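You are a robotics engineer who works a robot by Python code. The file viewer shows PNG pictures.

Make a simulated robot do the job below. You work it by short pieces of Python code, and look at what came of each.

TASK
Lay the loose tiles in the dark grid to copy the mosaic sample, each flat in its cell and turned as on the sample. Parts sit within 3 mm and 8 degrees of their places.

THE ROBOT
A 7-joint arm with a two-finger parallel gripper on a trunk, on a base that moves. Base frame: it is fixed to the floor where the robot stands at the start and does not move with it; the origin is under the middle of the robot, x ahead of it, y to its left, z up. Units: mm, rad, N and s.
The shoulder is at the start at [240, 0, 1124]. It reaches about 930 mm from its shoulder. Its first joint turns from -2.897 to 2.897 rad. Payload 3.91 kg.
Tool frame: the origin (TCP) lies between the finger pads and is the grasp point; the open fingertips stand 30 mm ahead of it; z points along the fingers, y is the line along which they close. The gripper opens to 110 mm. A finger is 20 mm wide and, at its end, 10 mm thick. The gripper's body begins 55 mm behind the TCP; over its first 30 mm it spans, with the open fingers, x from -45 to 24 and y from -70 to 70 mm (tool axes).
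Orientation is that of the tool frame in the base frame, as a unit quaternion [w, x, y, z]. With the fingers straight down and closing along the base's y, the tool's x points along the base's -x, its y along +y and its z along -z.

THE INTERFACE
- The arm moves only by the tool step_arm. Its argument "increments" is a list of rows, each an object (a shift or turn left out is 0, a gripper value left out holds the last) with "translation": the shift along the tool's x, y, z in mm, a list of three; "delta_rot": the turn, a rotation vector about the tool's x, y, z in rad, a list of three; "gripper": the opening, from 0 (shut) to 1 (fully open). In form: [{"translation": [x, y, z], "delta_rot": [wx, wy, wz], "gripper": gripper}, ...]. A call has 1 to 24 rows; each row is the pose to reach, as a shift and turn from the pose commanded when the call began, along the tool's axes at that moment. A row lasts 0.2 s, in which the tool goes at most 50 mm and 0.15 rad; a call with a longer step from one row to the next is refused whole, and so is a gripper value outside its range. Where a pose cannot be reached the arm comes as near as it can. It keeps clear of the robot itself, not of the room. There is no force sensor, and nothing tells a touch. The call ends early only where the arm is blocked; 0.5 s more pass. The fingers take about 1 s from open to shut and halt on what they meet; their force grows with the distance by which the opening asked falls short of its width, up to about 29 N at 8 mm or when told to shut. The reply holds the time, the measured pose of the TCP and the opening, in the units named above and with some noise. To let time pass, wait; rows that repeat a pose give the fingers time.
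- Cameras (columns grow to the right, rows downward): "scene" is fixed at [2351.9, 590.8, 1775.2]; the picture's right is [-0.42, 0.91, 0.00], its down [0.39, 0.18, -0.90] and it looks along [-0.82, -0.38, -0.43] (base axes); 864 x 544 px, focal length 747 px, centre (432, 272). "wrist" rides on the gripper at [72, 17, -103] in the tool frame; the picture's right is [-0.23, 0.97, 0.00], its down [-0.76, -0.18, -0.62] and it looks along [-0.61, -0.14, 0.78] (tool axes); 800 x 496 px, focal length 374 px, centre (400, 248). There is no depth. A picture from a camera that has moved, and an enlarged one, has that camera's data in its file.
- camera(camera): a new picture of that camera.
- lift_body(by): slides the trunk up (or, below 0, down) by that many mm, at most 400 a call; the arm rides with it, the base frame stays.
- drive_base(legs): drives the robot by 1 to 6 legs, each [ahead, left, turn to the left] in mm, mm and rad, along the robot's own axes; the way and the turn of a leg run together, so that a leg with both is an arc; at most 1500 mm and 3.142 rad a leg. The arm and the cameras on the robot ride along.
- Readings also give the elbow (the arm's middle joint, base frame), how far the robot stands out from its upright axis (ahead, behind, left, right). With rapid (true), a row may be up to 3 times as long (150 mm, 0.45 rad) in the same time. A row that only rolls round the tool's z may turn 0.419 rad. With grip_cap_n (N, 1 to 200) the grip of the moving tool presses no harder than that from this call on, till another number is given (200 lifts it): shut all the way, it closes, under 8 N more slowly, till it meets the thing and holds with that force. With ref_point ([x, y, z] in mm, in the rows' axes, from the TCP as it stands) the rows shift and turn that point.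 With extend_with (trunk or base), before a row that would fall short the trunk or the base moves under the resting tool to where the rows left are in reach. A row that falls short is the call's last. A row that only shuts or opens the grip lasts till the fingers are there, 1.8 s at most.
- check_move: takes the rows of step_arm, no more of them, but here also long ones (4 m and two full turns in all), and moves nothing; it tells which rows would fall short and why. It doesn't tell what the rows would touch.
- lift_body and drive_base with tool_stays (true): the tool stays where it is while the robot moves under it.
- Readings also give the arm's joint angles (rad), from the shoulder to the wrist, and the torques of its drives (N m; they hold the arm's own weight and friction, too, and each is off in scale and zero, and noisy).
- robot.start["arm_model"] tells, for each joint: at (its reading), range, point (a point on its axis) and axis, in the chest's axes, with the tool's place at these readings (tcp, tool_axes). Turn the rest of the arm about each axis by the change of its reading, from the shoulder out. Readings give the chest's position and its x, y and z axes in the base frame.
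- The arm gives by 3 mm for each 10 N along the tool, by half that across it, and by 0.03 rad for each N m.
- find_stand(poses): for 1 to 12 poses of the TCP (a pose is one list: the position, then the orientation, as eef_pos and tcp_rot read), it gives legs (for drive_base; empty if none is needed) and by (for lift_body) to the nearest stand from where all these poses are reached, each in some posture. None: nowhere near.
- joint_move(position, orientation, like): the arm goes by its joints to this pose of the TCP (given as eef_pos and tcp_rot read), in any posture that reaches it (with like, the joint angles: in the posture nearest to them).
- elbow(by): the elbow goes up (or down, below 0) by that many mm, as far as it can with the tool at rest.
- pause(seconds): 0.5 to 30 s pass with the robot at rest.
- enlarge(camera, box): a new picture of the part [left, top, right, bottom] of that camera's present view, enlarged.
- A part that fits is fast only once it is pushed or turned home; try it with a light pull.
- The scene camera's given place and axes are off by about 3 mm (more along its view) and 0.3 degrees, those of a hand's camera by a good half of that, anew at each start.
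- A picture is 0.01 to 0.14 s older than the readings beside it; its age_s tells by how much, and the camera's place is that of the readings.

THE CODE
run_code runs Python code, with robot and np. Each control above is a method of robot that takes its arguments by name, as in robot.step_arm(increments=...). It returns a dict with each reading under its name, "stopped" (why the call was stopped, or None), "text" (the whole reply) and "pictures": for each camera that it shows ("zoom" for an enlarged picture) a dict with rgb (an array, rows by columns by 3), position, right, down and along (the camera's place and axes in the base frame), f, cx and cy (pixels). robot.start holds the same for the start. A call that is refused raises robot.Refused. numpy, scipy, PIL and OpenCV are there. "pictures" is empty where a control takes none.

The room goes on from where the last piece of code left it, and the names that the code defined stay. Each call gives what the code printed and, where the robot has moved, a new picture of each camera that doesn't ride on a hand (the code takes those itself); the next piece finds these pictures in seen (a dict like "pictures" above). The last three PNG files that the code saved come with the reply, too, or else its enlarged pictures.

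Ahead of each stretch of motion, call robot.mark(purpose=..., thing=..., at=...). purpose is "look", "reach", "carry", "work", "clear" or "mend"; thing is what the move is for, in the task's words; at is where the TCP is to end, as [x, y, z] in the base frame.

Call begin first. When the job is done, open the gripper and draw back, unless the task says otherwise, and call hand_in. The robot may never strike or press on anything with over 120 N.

Request:
begin()

```text
The code runs in /workdir/runs/start0.
time_s: 0.0
eef_pos: [405.2, 257.3, 1200.7]
tcp_rot: [0.0, 0.0, 1.0, 0.0]
finger_gap: 109.9
joint angles: [0.267, 2.018, -0.937, 2.114, -0.845, 1.808, -1.056]
joint torques: [-0.08, 13.45, 7.39, -3.54, 0.03, 0.02, -0.1]
elbow: [551.5, -56.4, 1300.7]
trunk travel left (down, up): [-639.0, 43.0]
robot x, y, heading: [3.0, 0.8, -0.004]
stands out: [630.0, 340.0, 340.0, 340.0]
chest position: [140.5, -0.5, 1124.3]
chest axes: [[1.0, 0.0, 0.0], [0.0, 1.0, 0.0], [0.0, 0.0, 1.0]]
at 0 s; pictures: scene
```

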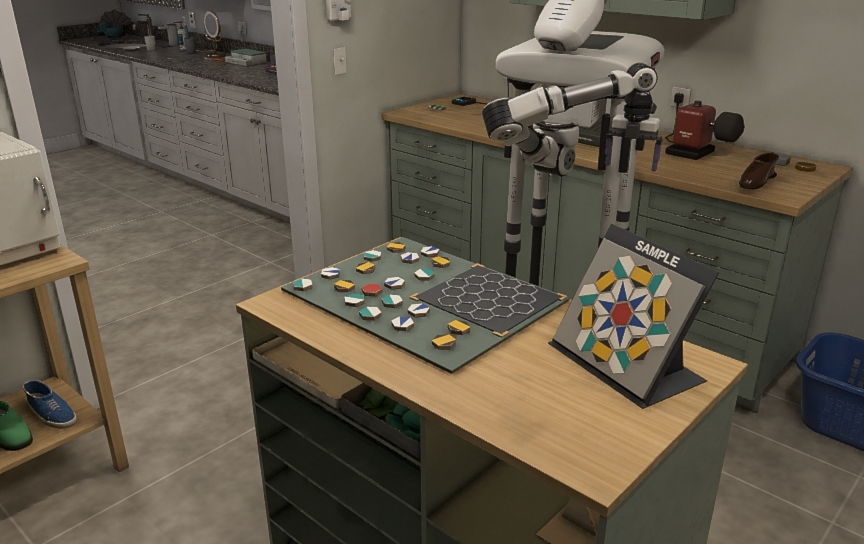

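```python
import numpy as np, cv2, json
from PIL import Image
print({k:v for k,v in robot.start.items() if k not in ('pictures',)})
for k,v in robot.start['pictures'].items(): print(k,{a:b for a,b in v.items() if a!='rgb'})
a=robot.enlarge(camera='scene',box=[270,220,580,390])
b=robot.enlarge(camera='scene',box=[540,215,730,415])
c=robot.camera(camera='wrist')
for n,r in (('a',a),('b',b),('c',c)):
    for k,v in r['pictures'].items():
        print(n,k,v['rgb'].shape,{x:y for x,y in v.items() if x!='rgb'})
        Image.fromarray(v['rgb']).save(n+'.png')
```

```text
{'stopped': None, 'text': 'time_s: 0.0\neef_pos: [405.2, 257.3, 1200.7]\ntcp_rot: [0.0, 0.0, 1.0, 0.0]\nfinger_gap: 109.9\njoint angles: [0.267, 2.018, -0.937, 2.114, -0.845, 1.808, -1.056]\njoint torques: [-0.08, 13.45, 7.39, -3.54, 0.03, 0.02, -0.1]\nelbow: [551.5, -56.4, 1300.7]\ntrunk travel left (down, up): [-639.0, 43.0]\nrobot x, y, heading: [3.0, 0.8, -0.004]\nstands out: [630.0, 340.0, 340.0, 340.0]\nchest position: [140.5, -0.5, 1124.3]\nchest axes: [[1.0, 0.0, 0.0], [0.0, 1.0, 0.0], [0.0, 0.0, 1.0]]', 'time_s': 0.0, 'eef_pos': [405.2, 257.3, 1200.7], 'tcp_rot': [0.0, 0.0, 1.0, 0.0], 'finger_gap': 109.9, 'joint angles': [0.267, 2.018, -0.937, 2.114, -0.845, 1.808, -1.056], 'joint torques': [-0.08, 13.45, 7.39, -3.54, 0.03, 0.02, -0.1], 'elbow': [551.5, -56.4, 1300.7], 'trunk travel left (down, up)': [-639.0, 43.0], 'robot x, y, heading': [3.0, 0.8, -0.004], 'stands out': [630.0, 340.0, 340.0, 340.0], 'chest position': [140.5, -0.5, 1124.3], 'chest axes': [[1.0, 0.0, 0.0], [0.0, 1.0, 0.0], [0.0, 0.0, 1.0]], 'arm_model': {'at': [0.26721, 2.01778, -0.93777, 2.11412, -0.84474, 1.80764, -1.05558], 'range': [[-2.86234, 2.86234], [-1.15192, 2.16421], [-2.56563, 2.56563], [0.03491, 2.56563], [-2.86234, 2.86234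], [-2.00713, 2.00713], [-3.00197, 3.00197]], 'point': [[100.0, 0.0, 100.0], [100.0, 0.0, 0.0], [193.9, -25.7, 46.7], [411.9, -55.9, 174.4], [382.4, 49.8, 224.1], [265.3, 257.1, 281.2], [265.4, 257.0, 211.2]], 'axis': [[0.0, 0.0, -1.0], [-0.2641, -0.9645, 0.0], [0.8698, -0.2382, 0.4322], [-0.4923, -0.4786, 0.727], [-0.4785, 0.8465, 0.2332], [-0.8706, -0.4921, -0.0002], [0.0009, -0.0012, -1.0]], 'slides': [False, False, False, False, False, False, False], 'tcp': [265.5, 256.8, 76.2], 'tool_axes': [[-1.0, 0.0007, -0.0009], [0.0007, 1.0, -0.0012], [0.0009, -0.0012, -1.0]]}}
scene {'position': array([2351.9,  590.8, 1775.2]), 'right': array([-0.4239,  0.9057,  0.    ]), 'down': array([ 0.3886,  0.1819, -0.9033]), 'along': array([-0.8181, -0.3829, -0.4291]), 'f': 747.3, 'cx': 432.0, 'cy': 272.0, 'age_s': 0.105}
wrist {'position': array([ 333. ,  274.2, 1302.3]), 'right': array([ 2.271e-01,  9.739e-01, -5.000e-04]), 'down': array([ 0.7607, -0.177 ,  0.6245]), 'along': array([ 0.6081, -0.1423, -0.781 ]), 'f': 374.0, 'cx': 400.0, 'cy': 248.0, 'age_s': 0.039}
a zoom (544, 864, 3) {'position': array([2351.9,  590.8, 1775.2]), 'right': array([-0.4239,  0.9057,  0.    ]), 'down': array([ 0.3886,  0.1819, -0.9033]), 'along': array([-0.8181, -0.3829, -0.4291]), 'f': 2082.8, 'cx': 451.5, 'cy': 180.0, 'age_s': 0.105}
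b zoom (544, 864, 3) {'position': array([2351.9,  590.8, 1775.2]), 'right': array([-0.4239,  0.9057,  0.    ]), 'down': array([ 0.3886,  0.1819, -0.9033]), 'along': array([-0.8181, -0.3829, -0.4291]), 'f': 2032.7, 'cx': -120.2, 'cy': 155.0, 'age_s': 0.105}
c wrist (496, 800, 3) {'position': array([ 333. ,  274.2, 1302.3]), 'right': array([ 2.271e-01,  9.739e-01, -5.000e-04]), 'down': array([ 0.7607, -0.177 ,  0.6245]), 'along': array([ 0.6081, -0.1423, -0.781 ]), 'f': 374.0, 'cx': 400.0, 'cy': 248.0, 'age_s': 0.039}
at 0 s; pictures: a.png, b.png, c.png
```

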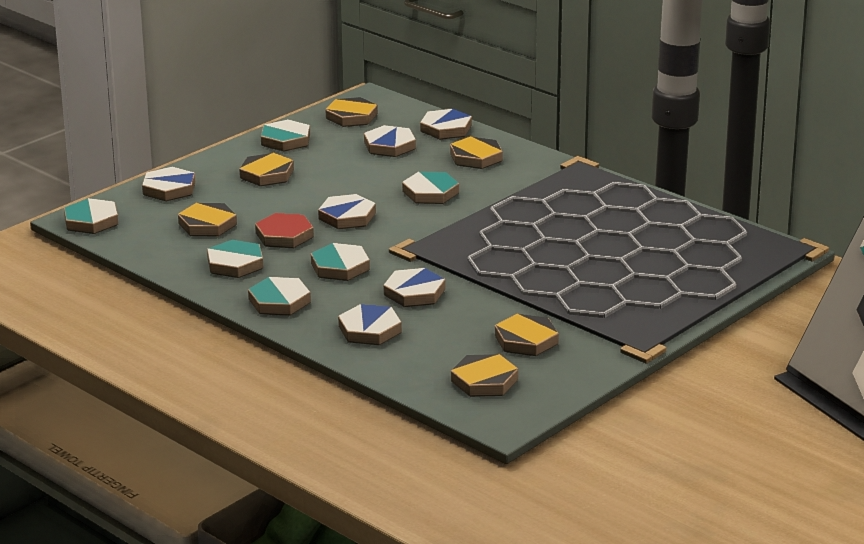

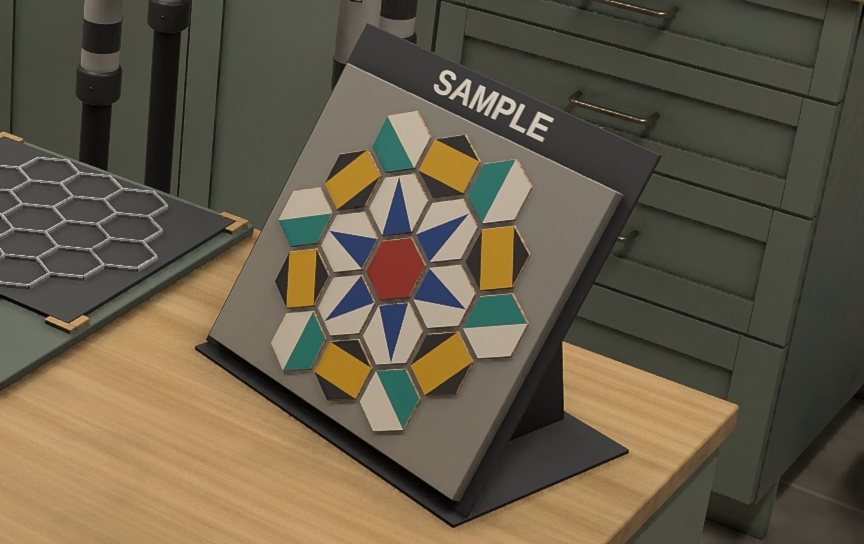

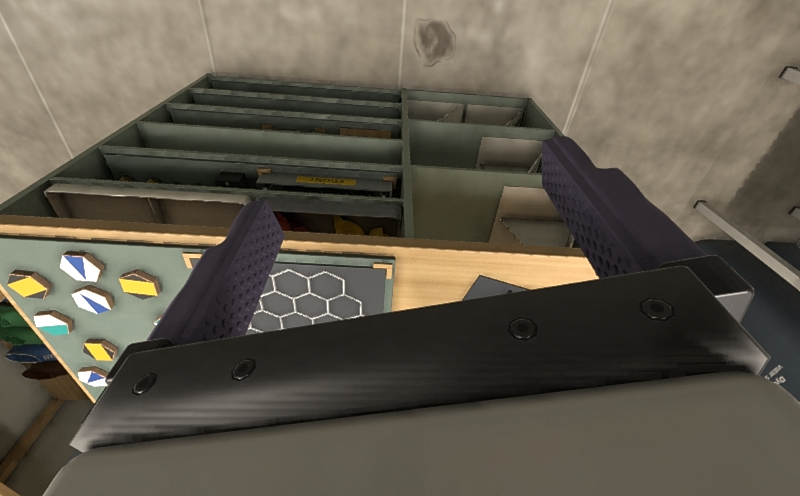

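```python
def zoom(cam,box,name=None):
    r=robot.enlarge(camera=cam,box=[float(x) for x in box]); p=r['pictures']['zoom']
    if name: Image.fromarray(p['rgb']).save(name+'.png')
    return p
def ray(p,u,v):
    d=p['along']+p['right']*(u-p['cx'])/p['f']+p['down']*(v-p['cy'])/p['f']
    return d/np.linalg.norm(d)
def onz(p,u,v,z):
    d=ray(p,u,v); return p['position']+d*(z-p['position'][2])/d[2]
def proj(p,X):
    X=np.asarray(X,float)-p['position']
    M=np.linalg.inv(np.array([p['right'],p['down'],p['along']]).T)
    c=X@M.T
    return np.stack([p['cx']+p['f']*c[...,0]/c[...,2],p['cy']+p['f']*c[...,1]/c[...,2]],-1)
def tri(obs):
    A=np.zeros((3,3));b=np.zeros(3)
    for p,u,v in obs:
        d=ray(p,u,v);M=np.eye(3)-np.outer(d,d);A+=M;b+=M@p['position']
    X=np.linalg.solve(A,b)
    return X,[float(np.linalg.norm(np.cross(X-p['position'],ray(p,u,v)))) for p,u,v in obs]
g=zoom('scene',[405,245,575,352],'g')
w=zoom('wrist',[0,200,420,460],'w')
s=zoom('scene',[545,235,715,395],'s')
for p in (g,w,s): print(p['f'],p['cx'],p['cy'],p['rgb'].shape)
```

```text
3798.1 137.2 137.3 (544, 864, 3)
712.4 761.9 91.8 (496, 800, 3)
2540.9 -241.2 125.8 (544, 864, 3)
at 0 s; pictures: g.png, w.png, s.png
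```

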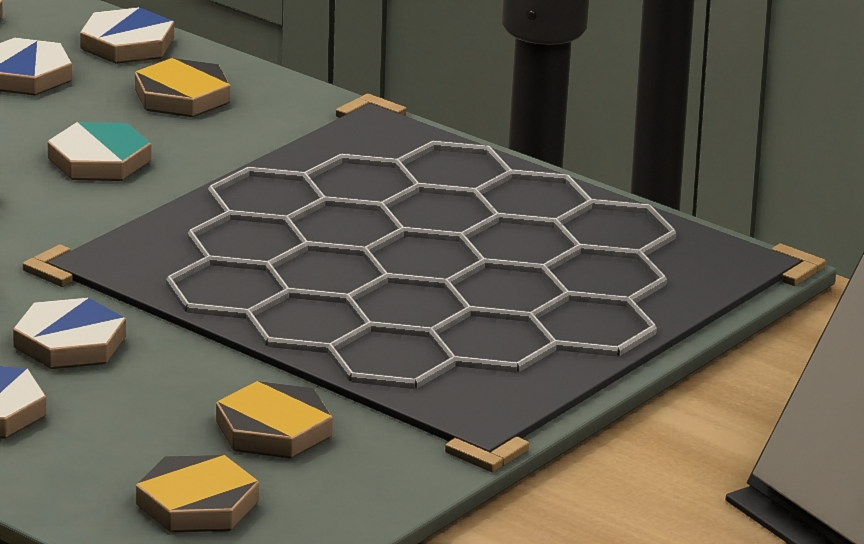

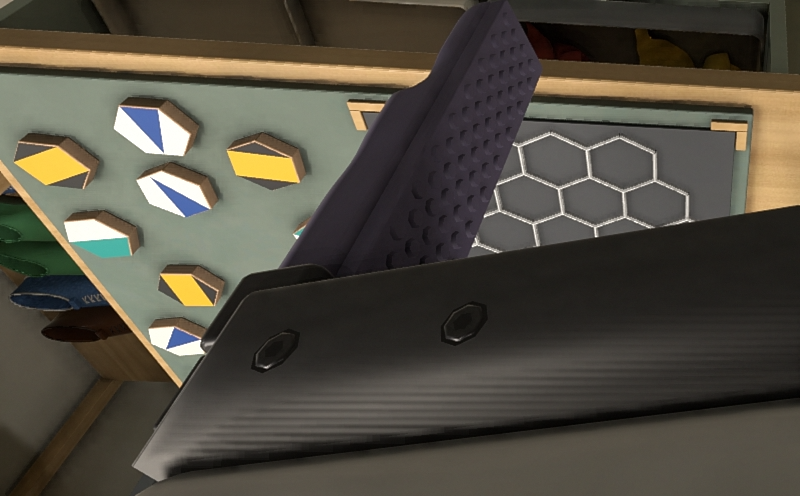

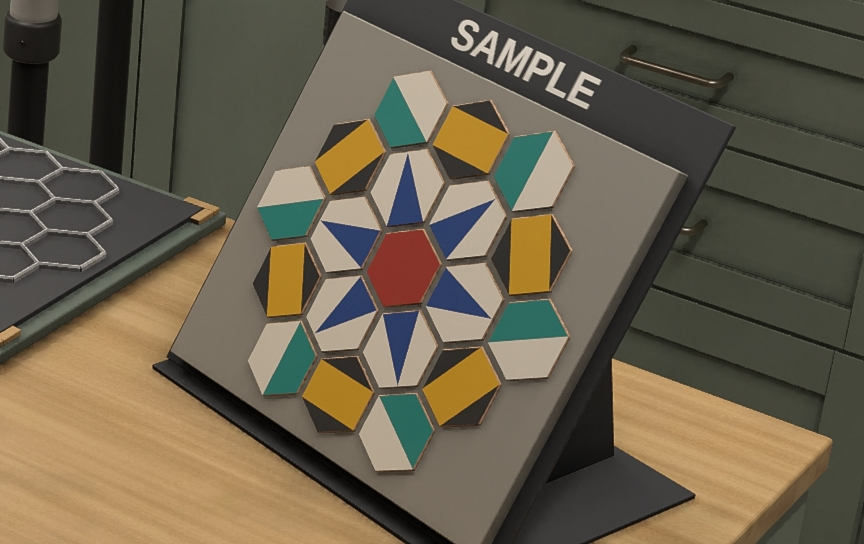

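```python
print(tri([(g,368,94),(w,347,102)]))
print(tri([(g,826,261),(w,747,124)]))
print(tri([(g,182,78),(w,264,166)]))
print(tri([(g,127,24),(w,154,128)]))
print(tri([(g,833,270),(w,754,110)]))
```

```text
(array([585.41419349, -95.68658117, 902.54387942]), [0.7887890676577101, 0.7887890676578533])
(array([671.57141221, 184.6130797 , 902.24140071]), [1.0946518780870567, 1.0946518780869376])
(array([ 623.93955333, -189.94326926,  909.31611051]), [1.3502069397615162, 1.350206939761474])
(array([ 572.1269408 , -246.79529911,  908.90873406]), [3.0063220558964328, 3.0063220558965065])
(array([666.23842715, 189.272553  , 894.76306998]), [0.9485977420407877, 0.9485977420407098])
at 0 s; pictures: none, as the robot has not moved
```

```python
def scene_tiles(x0=275,y0=225,nx=3,ny=2,dx=95,dy=65):
    out=[]
    for i in range(nx):
        for j in range(ny):
            l=x0+i*dx;t=y0+j*dy
            out.append(zoom('scene',[l,t,l+144,t+90.67]))
    return out
SZ=scene_tiles(nx=3,ny=2,dx=85,dy=62)
def rect(ps,z,xr,yr,s=2.0):
    # top view: rows = -x (far at top), columns = -y ; so robot is at the bottom
    X=np.arange(xr[1],xr[0],-1/s);Y=np.arange(yr[1],yr[0],-1/s)
    XX,YY=np.meshgrid(X,Y,indexing='ij')
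    P=np.stack([XX,YY,np.full_like(XX,z)],-1)
    acc=np.zeros(P.shape);W=np.zeros(XX.shape)
    for p in ps:
        uv=proj(p,P).astype(np.float32);h,wd=p['rgb'].shape[:2]
        im=cv2.remap(p['rgb'],uv[...,0]-0.5,uv[...,1]-0.5,cv2.INTER_LINEAR)
        wt=np.clip(np.minimum(np.minimum(uv[...,0],wd-uv[...,0]),np.minimum(uv[...,1],h-uv[...,1]))-2,0,50)
        acc+=im*wt[...,None];W+=wt
    return (acc/np.maximum(W,1e-6)[...,None]).astype(np.uint8)
im=rect(SZ,909,(480,1130),(-450,250),1.7)
Image.fromarray(im).save('top.png');print(im.shape)
```

```text
(1105, 1190, 3)
at 0 s; pictures: top.png
```

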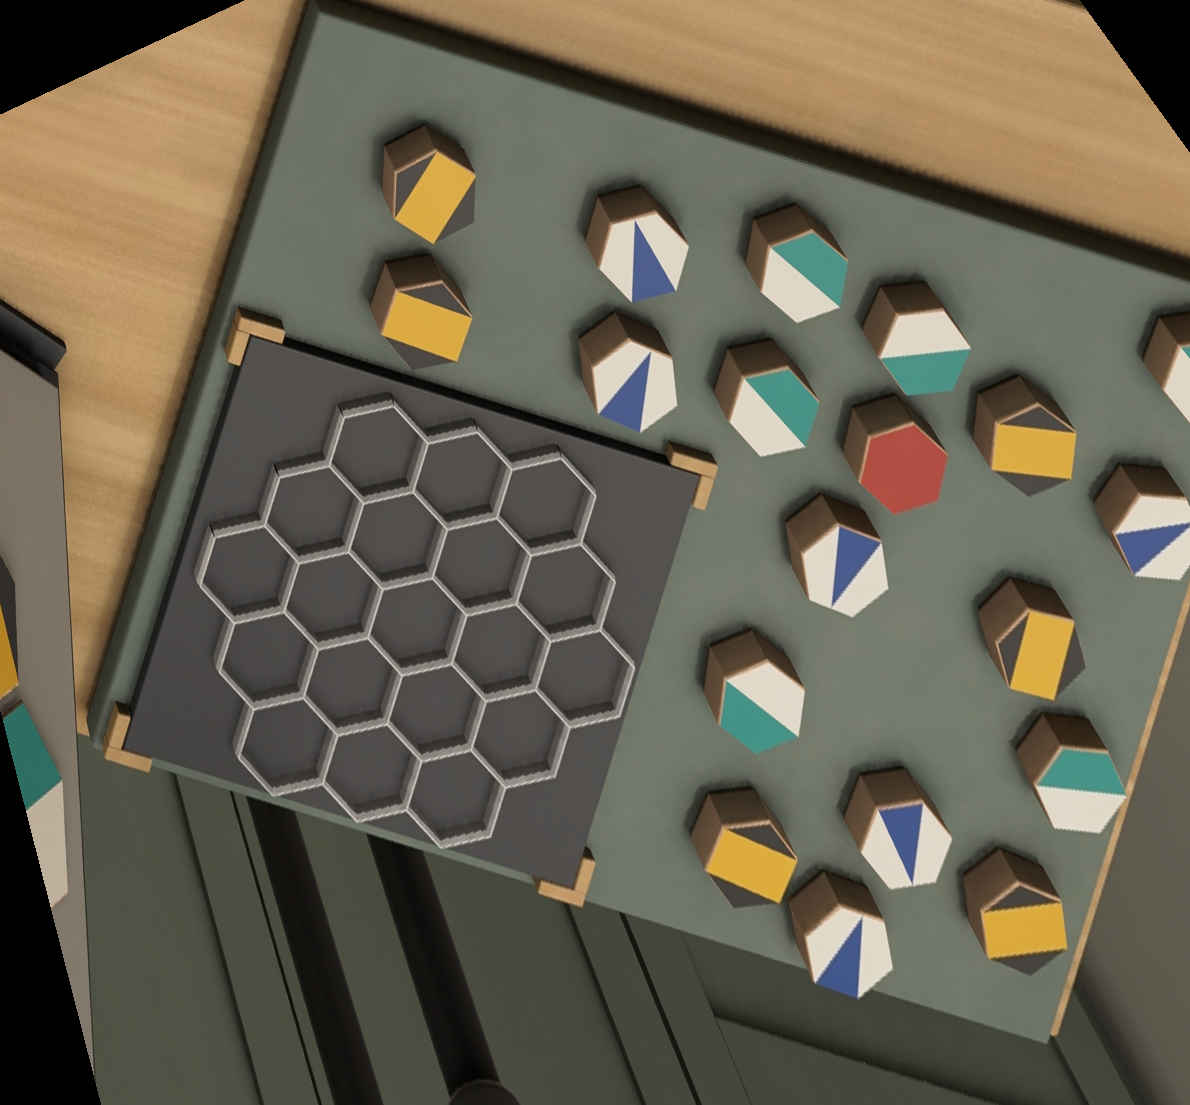

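```python
t1=zoom('scene',[425,312,485,350],'t1')
t2=zoom('scene',[455,295,535,345],'t2')
t3=zoom('wrist',[200,100,640,373],'t3')
```

```text
at 0 s; pictures: t1.png, t2.png, t3.png
```

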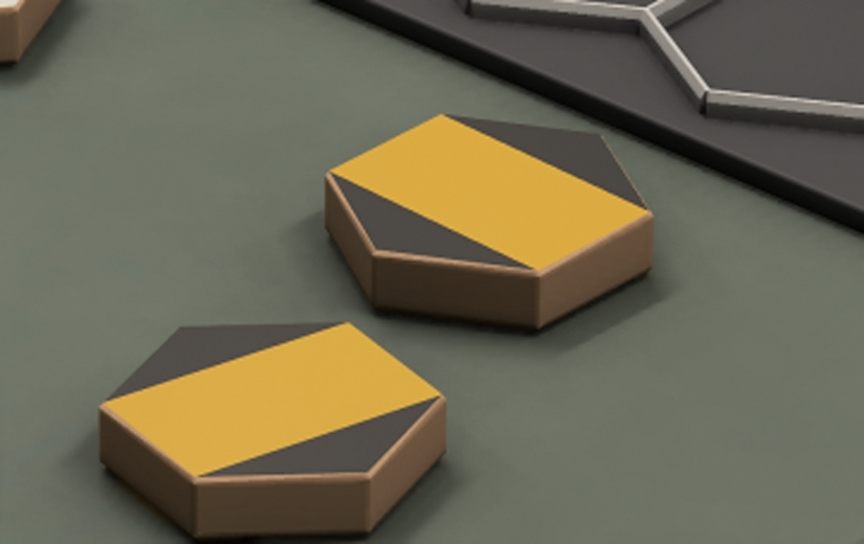

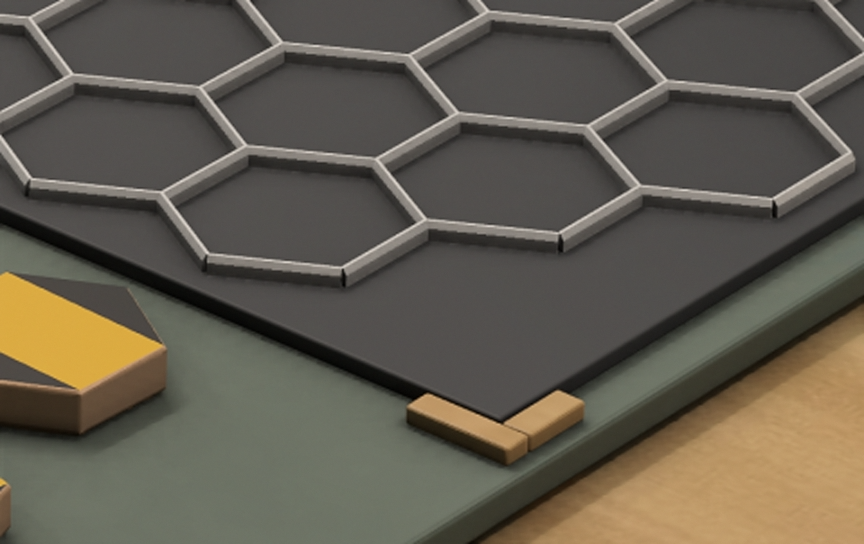

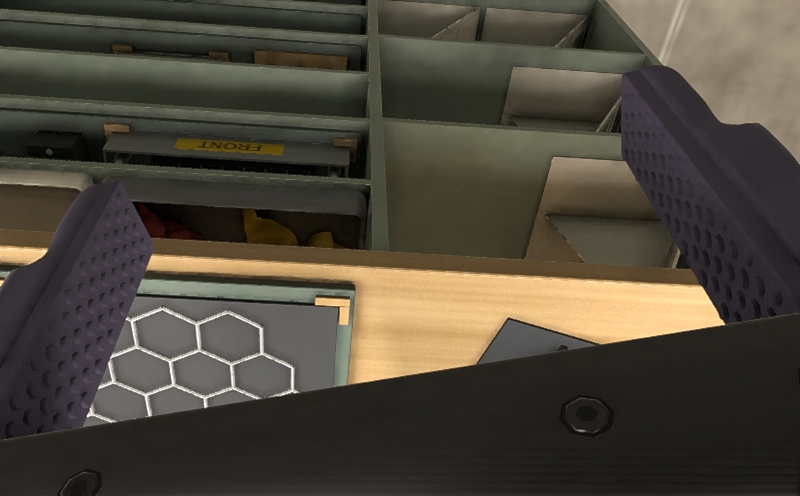

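```python
im=rect(SZ,909,(520,1080),(-520,40),2.0)
Image.fromarray(im).save('top.png')
# sample: homography from the centres of four corner tiles
src=np.float32([[411,108],[529,339],[396,432],[290,204]])
ang=np.radians([90,-30,-90,150])
dst=np.float32(np.stack([400+280*np.cos(ang),400-280*np.sin(ang)],1))
H=cv2.getPerspectiveTransform(src,dst)
Image.fromarray(cv2.warpPerspective(s['rgb'],H,(800,800))).save('samp.png')
```

```text
at 0 s; pictures: top.png, samp.png
```

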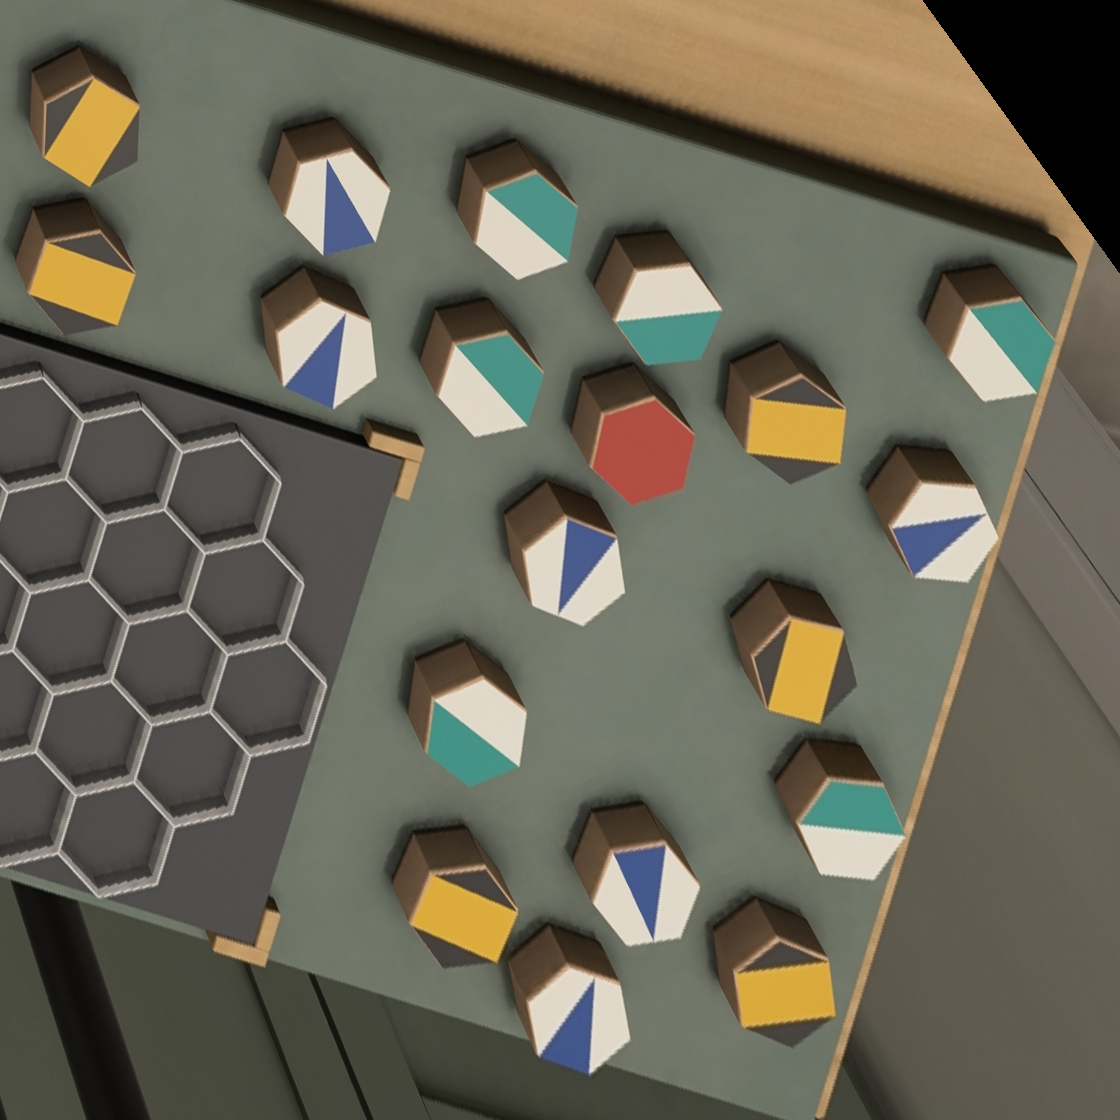

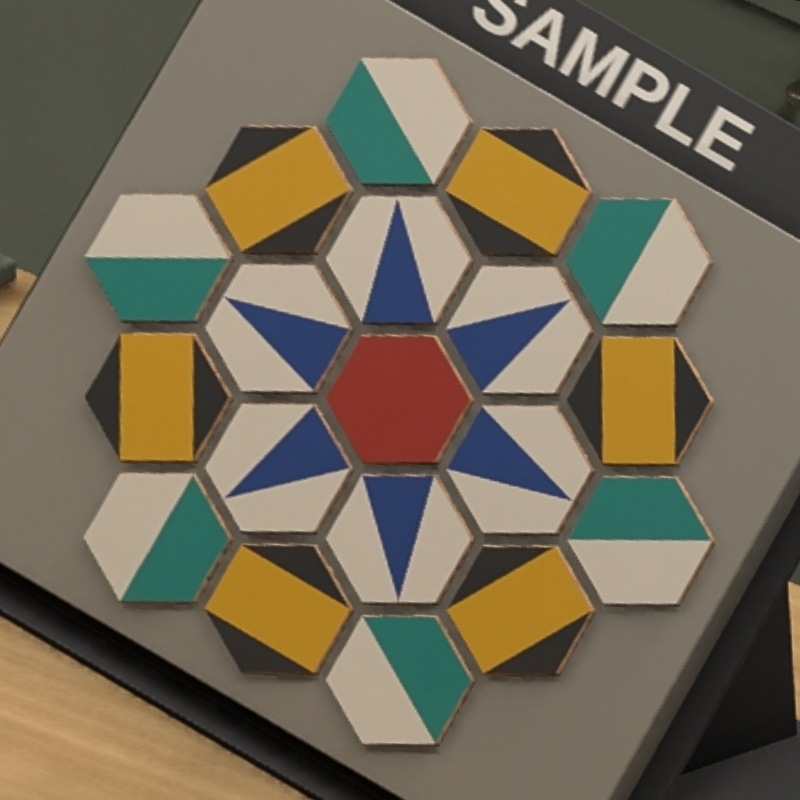

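```python
from scipy.optimize import least_squares
from scipy.ndimage import map_coordinates, gaussian_filter1d
from scipy.spatial.transform import Rotation as Rot
init={'Y1':(92,132,-31),'Y2':(81,284,-109),'Y3':(796,430,-95.5),'Y4':(805,671,-13.4),'Y5':(464,919,-113.7),'Y6':(785,995,-82),
'B1':(338,204,12),'B2':(327,356,-23),'B3':(575,571,160),'B4':(945,533,-67),'B5':(647,896,-171),'B6':(579,1021,-19),
'G1':(526,226,-38),'G2':(668,316,-173),'G3':(492,385,-48),'G4':(1004,350,-48),'G5':(478,733,142),'G6':(851,830,-4),'R':(643,452,-41.5)}
T0={k:np.array([1080-r/2,40-c/2,np.radians(a)]) for k,(c,r,a) in init.items()}
def u2(a): return np.array([np.cos(a),np.sin(a)])
def R2(a): return np.array([[np.cos(a),-np.sin(a)],[np.sin(a),np.cos(a)]])
def tile_edges(kind,a=1.0):
    Rr=a/np.cos(np.pi/6);V=[Rr*u2(np.pi/6+i*np.pi/3) for i in range(6)]
    E=[(V[i-1],V[i],'o') for i in range(6)]
    if kind=='Y': E+=[(V[0],V[2],'i'),(V[3],V[5],'i')]
    if kind=='G': E+=[(V[1],V[4],'i')]
    if kind=='B': E+=[(np.array([a,0])*0.97,V[2]*0.97,'b'),(V[3]*0.97,np.array([a,0])*0.97,'b')]
    return E
def samp(p,P):
    uv=proj(p,P);im=p['rgb']
    h,wd=im.shape[:2]
    ok=(uv[...,0]>2)&(uv[...,0]<wd-2)&(uv[...,1]>2)&(uv[...,1]<h-2)
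    sh=uv.shape[:-1];q=uv.reshape(-1,2)
    c=np.stack([map_coordinates(im[...,k],[q[:,1]-0.5,q[:,0]-0.5],order=1,output=float,mode='nearest') for k in range(3)],-1)
    return c.reshape(sh+(3,)),ok
def measure_edges(p,kind,pose,z,a,rng=2.0,n=9,mask=None):
    # returns model points (unit apothem), normals, types, measured 3D points on plane z
    out=[];t=np.arange(-rng,rng+1e-6,0.05);Rm=R2(pose[2])
    for ei,(A,B,ty) in enumerate(tile_edges(kind)):
        d=(B-A)/np.linalg.norm(B-A);nn=np.array([d[1],-d[0]])
        fr=np.linspace(0.2,0.8,n) if ty!='b' else (np.linspace(0.3,0.85,n) if A[0]>0 else np.linspace(0.15,0.7,n))
        for f_ in fr:
            m=A+(B-A)*f_;W=pose[:2]+Rm@(m*a);N=Rm@nn;D=Rm@d
            P=W[None,None]+t[:,None,None]*N+np.linspace(-0.8,0.8,5)[None,:,None]*D
            P=np.concatenate([P,np.full(P.shape[:2]+(1,),z)],-1)
            if mask is not None and mask(p,P.reshape(-1,3)).any(): continue
            c,ok=samp(p,P)
            if not ok.all(): continue
            c=c.mean(1);gr=np.linalg.norm(gaussian_filter1d(c,3,axis=0,order=1),axis=1)
            mx=gr.max()
            if mx<0.5: continue
            pk=[i for i in range(2,len(t)-2) if gr[i]>=gr[i-1] and gr[i]>gr[i+1] and gr[i]>0.55*mx]
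            if not pk: continue
            i=pk[0] if ty=='o' else max(pk,key=lambda j:gr[j])
            off=t[i]+0.05*0.5*(gr[i-1]-gr[i+1])/(gr[i-1]-2*gr[i]+gr[i+1])
            Q=W+off*N
            out.append((m,nn,ty,np.r_[Q,z],ei))
    return out
def fit_tile(ps,kind,pose,z,a=23.0,free_a=False,rngs=(3,1.5,1.2),mask=None):
    pose=np.array(pose,float)
    for rng in rngs:
        M=sum([measure_edges(p,kind,pose,z,a,rng,mask=mask) for p in ps],[])
        if len(M)<12: return None
        m=np.array([x[0] for x in M]);nn=np.array([x[1] for x in M]);Q=np.array([x[3][:2] for x in M]);isb=np.array([x[2]=='b' for x in M])
        def res(v):
            loc=(Q-v[:2])@R2(v[2]);aa=v[3] if free_a else a
            r=((loc-m*aa)*nn).sum(1)-isb*v[4]
            return np.r_[r,0.01*(v[3]-a),0.01*v[4]]
        so=least_squares(res,np.r_[pose,a,0],loss='cauchy',f_scale=0.25)
        pose=so.x[:3]
        if free_a:a=so.x[3]
    return dict(pose=pose,a=a,b=so.x[4],rms=np.sqrt(np.mean(np.minimum(so.fun**2,1))),n=len(M),M=M)
TS={};SP={}
for k,v in T0.items():
    uv=proj(robot.start['pictures']['scene'],[v[0],v[1],909])
    p=zoom('scene',[uv[0]-36,uv[1]-22.67,uv[0]+36,uv[1]+22.67]);SP[k]=p
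    f=fit_tile([p],k[0],v,909,23,True);TS[k]=f
    print(k,f['pose'][:2].round(1),np.degrees(f['pose'][2]).round(1),round(f['a'],2),round(f['b'],2),round(f['rms'],2),f['n'])
Image.fromarray(SP['B1']['rgb']).save('t1.png')
```

```text
Y1 [1013.8   -5.7] -32.3 23.35 0.0 0.3 72
Y2 [938.3  -1. ] -109.6 23.34 0.0 0.13 72
Y3 [ 864.6 -358.1] -96.5 23.36 0.0 0.23 72
Y4 [ 744.7 -362.6] -14.7 23.3 0.0 0.22 72
Y5 [ 620.8 -192. ] -113.5 23.34 0.0 0.15 72
Y6 [ 582.9 -352.6] -83.0 23.4 0.0 0.24 72
B1 [ 978.7 -128.7] 13.8 23.42 0.09 0.08 72
B2 [ 902.9 -123.4] -24.0 23.43 0.09 0.09 72
B3 [ 794.1 -247.2] 158.3 23.41 0.07 0.08 72
B4 [ 814.  -432.3] -65.2 23.43 0.09 0.14 72
B5 [ 632.5 -283.1] -171.4 23.42 0.08 0.09 72
B6 [ 569.7 -249.5] -19.5 23.48 0.05 0.15 72
G1 [ 967.  -223.3] -40.6 23.34 0.0 0.07 63
G2 [ 922.4 -294.2] -174.2 23.39 0.0 0.12 63
G3 [ 887.4 -205.4] -48.0 23.35 0.0 0.06 63
G4 [ 904.9 -461.1] -51.0 23.36 0.0 0.16 63
G5 [ 713.6 -198.1] 141.9 23.41 0.0 0.18 63
G6 [ 665.  -385.8] -6.0 23.33 0.0 0.14 63
R [ 854.1 -281.5] -42.7 23.31 0.0 0.1 54
at 0 s; pictures: t1.png
```

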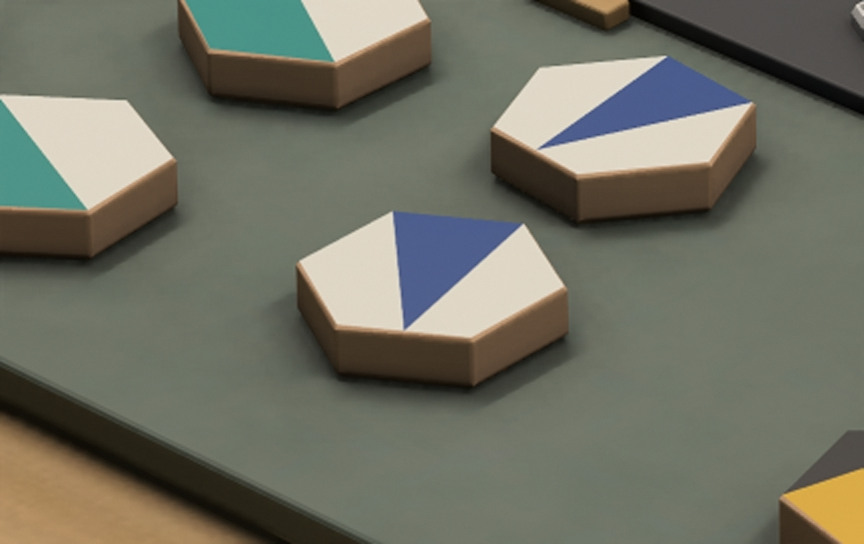

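```python
CELLS=[(0,0)]+[(1,i) for i in range(6)]+[(2,i) for i in range(6)]+[(3,i) for i in range(6)]
def cell_local(c):
    r,i=c
    if r==0: return np.zeros(2)
    if r==1: return u2(i*np.pi/3)
    if r==2: return np.sqrt(3)*u2(i*np.pi/3+np.pi/6)
    return 2*u2(i*np.pi/3)
GE={}
for c in CELLS:
    for j in range(6):
        m=cell_local(c)+0.5*u2(j*np.pi/3);key=tuple(np.round(m,3)+0.0)
        GE.setdefault(key,(m,u2(j*np.pi/3),[]))[2].append(c)
GE=list(GE.values());print(len(GE))
def measure_grid(p,G,z,rng=3,n=5,mask=None,skip=()):
    out=[];t=np.arange(-rng,rng+1e-6,0.05);Rm=R2(G[2])
    for ei,(m0,nn,cs) in enumerate(GE):
        if any(c in skip for c in cs): continue
        d=np.array([-nn[1],nn[0]])
        for f_ in np.linspace(-0.17,0.17,n):
            m=m0+d*f_;W=G[:2]+Rm@m*G[3];N=Rm@nn;D=Rm@d
            P=W[None,None]+t[:,None,None]*N+np.linspace(-1.5,1.5,7)[None,:,None]*D
            P=np.concatenate([P,np.full(P.shape[:2]+(1,),z)],-1)
            if mask is not None and mask(p,P.reshape(-1,3)).any(): continue
            c,ok=samp(p,P)
            if not ok.all(): continue
            b=gaussian_filter1d(c.mean((1,2)),3);i=b.argmax()
            if i<2 or i>len(t)-3 or b[i]-b.min()<25: continue
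            off=t[i]+0.05*0.5*(b[i-1]-b[i+1])/(b[i-1]-2*b[i]+b[i+1])
            out.append((m,nn,'g',np.r_[W+off*N,z],ei))
    return out
def fit_grid(ps,G,z,rngs=(5,2.5,2),mask=None,skip=(),free_p=True):
    G=np.array(G,float)
    for rng in rngs:
        M=sum([measure_grid(p,G,z,rng,mask=mask,skip=skip) for p in ps],[])
        if len(M)<10: return None
        m=np.array([x[0] for x in M]);nn=np.array([x[1] for x in M]);Q=np.array([x[3][:2] for x in M])
        p0=G[3]
        def res(v):
            loc=(Q-v[:2])@R2(v[2]);return np.r_[((loc-m*(v[3] if free_p else p0))*nn).sum(1),0.01*(v[3]-p0)]
        so=least_squares(res,G,loss='cauchy',f_scale=0.3);G=so.x
    return dict(G=G,rms=np.sqrt(np.mean(np.minimum(so.fun**2,1))),n=len(M),M=M)
c909=np.array([1130-622/1.7,250-413/1.7,909]);uv=proj(g,c909);c0=onz(g,*uv,904)
GZ=[zoom('scene',[l,t,l+72,t+45.33]) for l in (430,480) for t in (268,292)]
fg=fit_grid(GZ,[c0[0],c0[1],np.radians(-107+120),52],904)
print(fg['G'],np.degrees(fg['G'][2]),fg['rms'],fg['n'])
GS=fg['G']
im=rect(GZ,904,(600,920),(-150,170),3)
for m0,nn,cs in GE:
    W=GS[:2]+R2(GS[2])@m0*GS[3];cv2.circle(im,(int((170-W[1])*3),int((920-W[0])*3)),2,(255,0,0),-1)
Image.fromarray(im).save('top.png')
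Image.fromarray(GZ[1]['rgb']).save('t1.png')
wz=zoom('wrist',[240,250,400,349],'w')
```

```text
72
[7.52428069e+02 1.47969558e+00 2.22660442e-01 5.20602287e+01] 12.757503582301405 0.14947011695959872 657
at 0 s; pictures: top.png, t1.png, w.png
```

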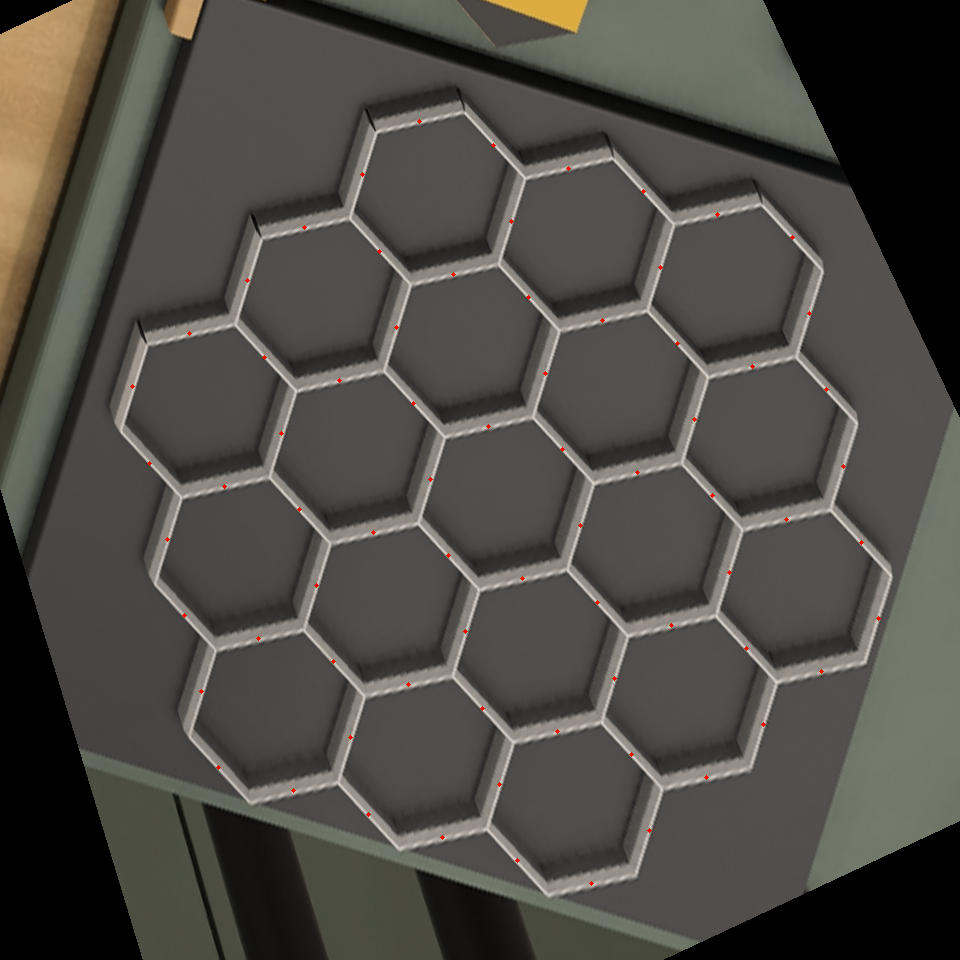

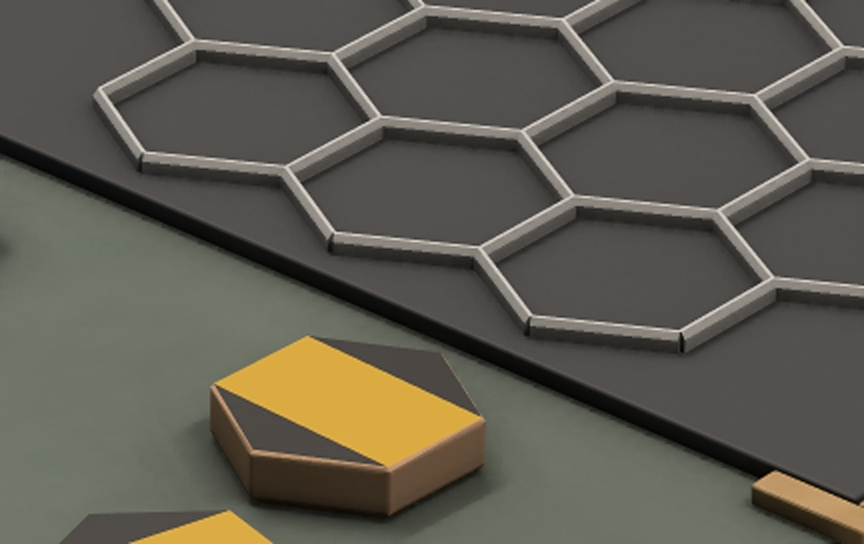

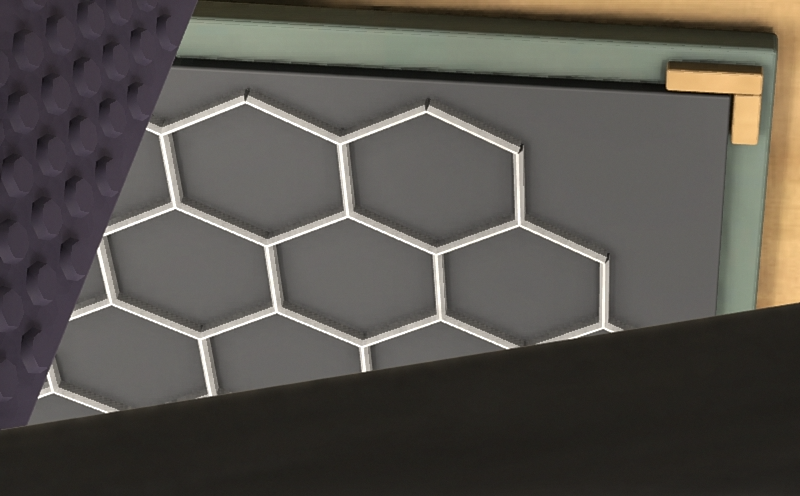

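```python
def qR(q): return Rot.from_quat([q[1],q[2],q[3],q[0]]).as_matrix()
def Rq(R):
    q=Rot.from_matrix(R).as_quat(); return [q[3],q[0],q[1],q[2]]
r=robot.enlarge(camera='wrist',box=[235,180,315,229.6]);fl=r['pictures']['zoom']
print({k:v for k,v in r.items() if k not in('pictures',)})
r2=robot.enlarge(camera='wrist',box=[520,130,620,192]);fr_=r2['pictures']['zoom']
st=robot.start;P0=np.array(st['eef_pos']);R0=qR(st['tcp_rot'])
print((fl['position']-P0)@R0, fl['right']@R0, fl['down']@R0, fl['along']@R0)
for p,sg,nm in ((fl,-1,'t1'),(fr_,1,'t2')):
    im=p['rgb'].copy();im=np.clip(im*1.8,0,255).astype(np.uint8)
    for x in (-10,10):
        for y in (55,65):
            for z in (30,20):
                uv=proj(p,P0+R0@np.array([x,sg*y,z]));cv2.circle(im,(int(uv[0]),int(uv[1])),3,(255,0,0) if z==30 else (0,255,0),-1)
    Image.fromarray(im).save(nm+'.png')
for z in (902,904,906):
    a=fit_grid(GZ,GS+np.array([-(z-904)*-1.83,(z-904)*0.68,0,0]),z)
    b=fit_grid([wz],a['G'],z,rngs=(7,3,2))
    print(z,a['G'].round(3),b['G'].round(3),b['rms'],b['n'])
```

```text
{'stopped': None, 'text': '10.00 times; it has an f, cx and cy of its own', '10.00 times; it has an f, cx and cy of its own': ''}
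[  72.2   16.9 -101.6] [-2.271e-01  9.739e-01  5.000e-04] [-0.7607 -0.177  -0.6245] [-0.6081 -0.1423  0.781 ]
902 [7.48756e+02 1.27000e-01 2.23000e-01 5.21800e+01] [7.55547e+02 2.87800e+00 2.20000e-01 5.18080e+01] 0.3175771222871699 39
904 [7.52428e+02 1.48000e+00 2.23000e-01 5.20600e+01] [ 760.785    2.027 -188.273   51.636] 0.15238374123303716 129
906 [7.5610e+02 2.8330e+00 2.2300e-01 5.1941e+01] [7.58637e+02 3.39300e+00 2.22000e-01 5.13760e+01] 0.15215751722637114 129
at 0 s; pictures: t1.png, t2.png
```

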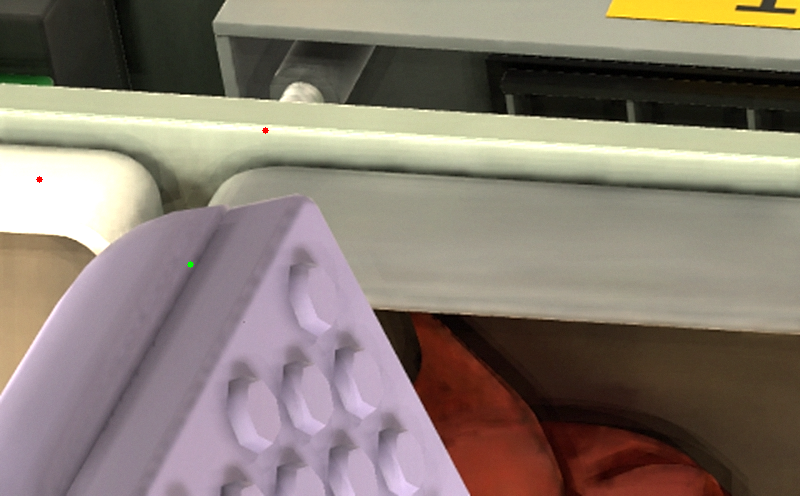

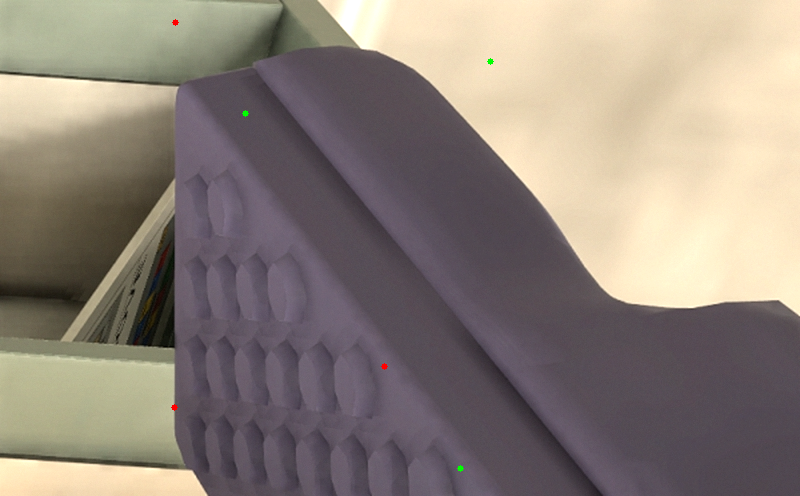

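```python
CAM0=np.array([72,17,-103.]);RC=np.array([fl['right']@R0,fl['down']@R0,fl['along']@R0]).T
U,_,Vt=np.linalg.svd(RC);RC=U@Vt
def nrm(p,u,v): return np.array([(u-p['cx'])/p['f'],(v-p['cy'])/p['f']])
f3=zoom('wrist',[250,205,330,254.6]);Image.fromarray(np.clip(f3['rgb']*1.8,0,255).astype(np.uint8)).save('t1.png')
obsF=[(nrm(fl,311,194),1,-1),(nrm(t3,153,241),-1,-1),(nrm(fr_,176,84),1,1),(nrm(fr_,174,437),-1,1)]
def resF(v):
    r=[]
    for o,sx,sy in obsF:
        c=(np.array([sx*v[3]/2,sy*55,30])-CAM0-v[:3])@RC;r+=list((c[:2]/c[2]-o)*150)
    return r
so=least_squares(resF,[0,0,0,20]);print(so.x,np.round(so.fun,2))
W0=robot.start['pictures']['wrist'];S0=robot.start['pictures']['scene']
nT=u2(np.radians(-17.24));tT=np.array([-nT[1],nT[0]])
for u,v in ((400,238),(570,251),(100,220)):
    X=onz(W0,u,v+6,885);print(X.round(0),X[:2]@nT)
for u,v in ((236,305),(608,505),(747,364)):
    X=onz(S0,u,v,885);print('table',X.round(0),X[:2]@nT,X[:2]@tT)
for u,v in ((548,343),(643,408),(706,380)):
    X=onz(S0,u,v,887);print('stand',X.round(0),X[:2]@nT,X[:2]@tT)
def Rtool(psi):
    return Rot.from_euler('z',psi).as_matrix()@np.diag([-1.,1,-1])
poses=[[*TS[k]['pose'][:2],940,*Rq(Rtool(-0.8))] for k in ('Y1','G4','Y6','B6','G1','B4')]+[[752,105,940,*Rq(Rtool(-0.8))],[650,0,940,*Rq(Rtool(-0.8))]]
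print(robot.find_stand(poses=[[float(x) for x in p] for p in poses]))
```

```text
[ 2.59876242 -0.25006141  0.82861561 18.15928342] [-0.05 -0.08  0.13  0.51 -0.05  0.09 -0.02 -0.47]
[651. 200. 885.] 562.3898690381732
[730. 435. 885.] 568.5046402972531
[ 528. -192.  885.] 560.8157308378004
table [1043. -572.  885.] 1165.2217515342281 -236.93860534387298
table [1354.  449.  885.] 1159.9156805602288 830.5007145286004
table [788. 626. 885.] 567.5332860866761 831.3864956859725
stand [891. 203. 887.] 790.8395464338683 457.5835326103286
stand [1054.  450.  887.] 873.5328088381448 742.2559781842746
stand [896. 552. 887.] 692.1601915356075 792.6124802106298
{'stopped': None, 'text': 'legs: [[225.0, 0.0, 0.0], [0.0, 0.0, -0.262]]\nby: -200.0', 'legs': [[225.0, 0.0, 0.0], [0.0, 0.0, -0.262]], 'by': -200.0, 'pictures': {}}
at 0 s; pictures: scene, t1.png
```

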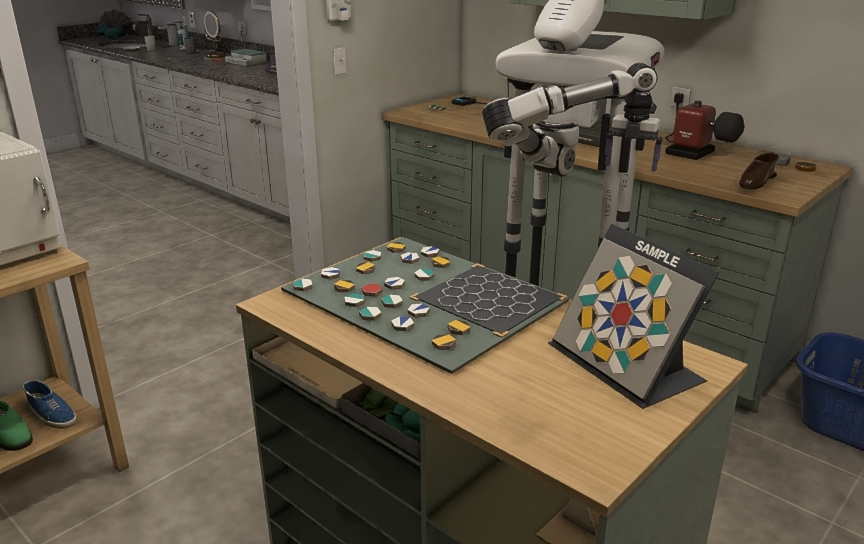

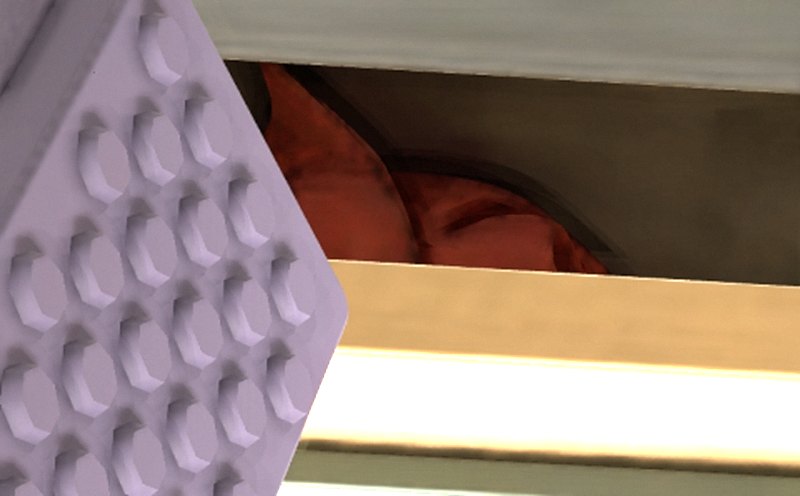

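```python
AM=robot.start['arm_model'];AT=np.array(AM['at']);RNG=np.array(AM['range']);PT=np.array(AM['point']);AX=np.array(AM['axis']);AX/=np.linalg.norm(AX,axis=1)[:,None]
TA=np.array(AM['tool_axes']).T
def fk(q):
    R=np.eye(3);t=np.zeros(3);pts=[]
    for i in range(7):
        pts.append(R@PT[i]+t)
        Ri=Rot.from_rotvec(AX[i]*(q[i]-AT[i])).as_matrix();t=t+R@(PT[i]-Ri@PT[i]);R=R@Ri
    return R@np.array(AM['tcp'])+t,R@TA,np.array(pts)
def ik(P,Rw,chest,head,q0,ez=None):
    Rc=Rot.from_euler('z',head).as_matrix();Pl=Rc.T@(P-chest);Rl=Rc.T@Rw
    def res(q):
        p,R,pts=fk(q)
        return np.r_[p-Pl,300*Rot.from_matrix(R.T@Rl).as_rotvec(),0.05*(q-q0),0 if ez is None else 0.05*(pts[3][2]-ez)]
    lo=RNG[:,0].copy();hi=RNG[:,1].copy();lo[6]=-10;hi[6]=10
    so=least_squares(res,np.clip(q0,lo+1e-3,hi-1e-3),bounds=(lo,hi))
    return so.x,np.linalg.norm(so.fun[:6])
head=-0.297;base=np.array([136,-20.4,0]);chest=base+np.array([140*np.cos(head),140*np.sin(head),1124])
def cellxy(G,c): return G[:2]+R2(G[2])@cell_local(c)*G[3]
pts={k:TS[k]['pose'][:2] for k in TS}
pts.update({str(c):cellxy(GS,c) for c in CELLS if c[0] in(0,3)})
for k,xy in pts.items():
    q,e=ik(np.r_[xy,935],Rtool(-1.5),chest,head,AT,ez=150)
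    print(k,q.round(2),round(e,1),'psi range',np.degrees([-1.5+q[6]-3,-1.5+q[6]+3]).round(0))
```

```text
Y1 [-0.14  2.06 -2.57  1.08 -0.56  1.13 -1.23] 0.0 psi range [-329.   15.]
Y2 [ 0.16  2.05 -2.13  1.48 -0.98  1.14 -0.89] 0.0 psi range [-309.   35.]
Y3 [ 0.85  2.05 -2.08  1.54 -1.02  1.14 -1.5 ] 0.0 psi range [-344.    0.]
Y4 [ 1.23  2.03 -1.87  1.93 -1.21  1.16 -1.38] 0.0 psi range [-337.    7.]
Y5 [ 1.36  2.01 -1.64  2.56 -1.38  1.17 -0.79] 0.0 psi range [-303.   40.]
Y6 [ 1.74  2.01 -1.71  2.36 -1.34  1.17 -1.4 ] 0.0 psi range [-338.    6.]
B1 [ 0.24  2.06 -2.28  1.31 -0.83  1.12 -1.24] 0.0 psi range [-329.   15.]
B2 [ 0.5   2.04 -2.01  1.66 -1.09  1.14 -0.99] 0.0 psi range [-314.   29.]
B3 [ 0.98  2.03 -1.85  1.97 -1.23  1.16 -1.09] 0.0 psi range [-320.   24.]
B4 [ 1.01  2.05 -2.07  1.55 -1.03  1.14 -1.65] 0.0 psi range [-352.   -9.]
B5 [ 1.51  2.01 -1.7   2.39 -1.34  1.17 -1.13] 0.0 psi range [-322.   21.]
B6 [ 1.65  2.01 -1.64  2.57 -1.36  1.18 -1.08] 10.7 psi range [-320.   24.]
G1 [ 0.39  2.06 -2.29  1.3  -0.82  1.12 -1.4 ] 0.0 psi range [-338.    6.]
G2 [ 0.62  2.06 -2.18  1.41 -0.93  1.13 -1.44] 0.0 psi range [-340.    3.]
G3 [ 0.66  2.04 -2.    1.67 -1.1   1.15 -1.13] 0.0 psi range [-323.   21.]
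G4 [ 0.59  2.06 -2.57  1.08 -0.56  1.13 -1.97] 0.0 psi range [-371.  -27.]
G5 [ 1.12  2.02 -1.74  2.28 -1.32  1.16 -0.86] 0.0 psi range [-307.   36.]
G6 [ 1.48  2.02 -1.8   2.1  -1.27  1.16 -1.45] 0.0 psi range [-341.    3.]
R [ 0.84  2.04 -1.97  1.71 -1.12  1.15 -1.27] 0.0 psi range [-330.   13.]
(0, 0) [ 0.52  2.02 -1.78  2.17 -1.29  1.16 -0.39] 0.0 psi range [-280.   64.]
(3, 0) [ 0.3   2.03 -1.93  1.8  -1.16  1.15 -0.61] 0.0 psi range [-293.   51.]
(3, 1) [ 0.19  2.03 -1.86  1.96 -1.22  1.16 -0.32] 0.0 psi range [-276.   68.]
(3, 2) [ 0.34  2.02 -1.73  2.3  -1.32  1.17 -0.06] 0.0 psi range [-261.   82.]
(3, 3) [ 0.71  2.01 -1.66  2.5  -1.37  1.17 -0.21] 0.0 psi range [-270.   74.]
(3, 4) [ 0.85  2.02 -1.73  2.31 -1.32  1.17 -0.57] 0.0 psi range [-291.   53.]
(3, 5) [ 0.59  2.03 -1.86  1.97 -1.22  1.16 -0.71] 0.0 psi range [-298.   45.]
at 0 s; pictures: none, as the robot has not moved
```

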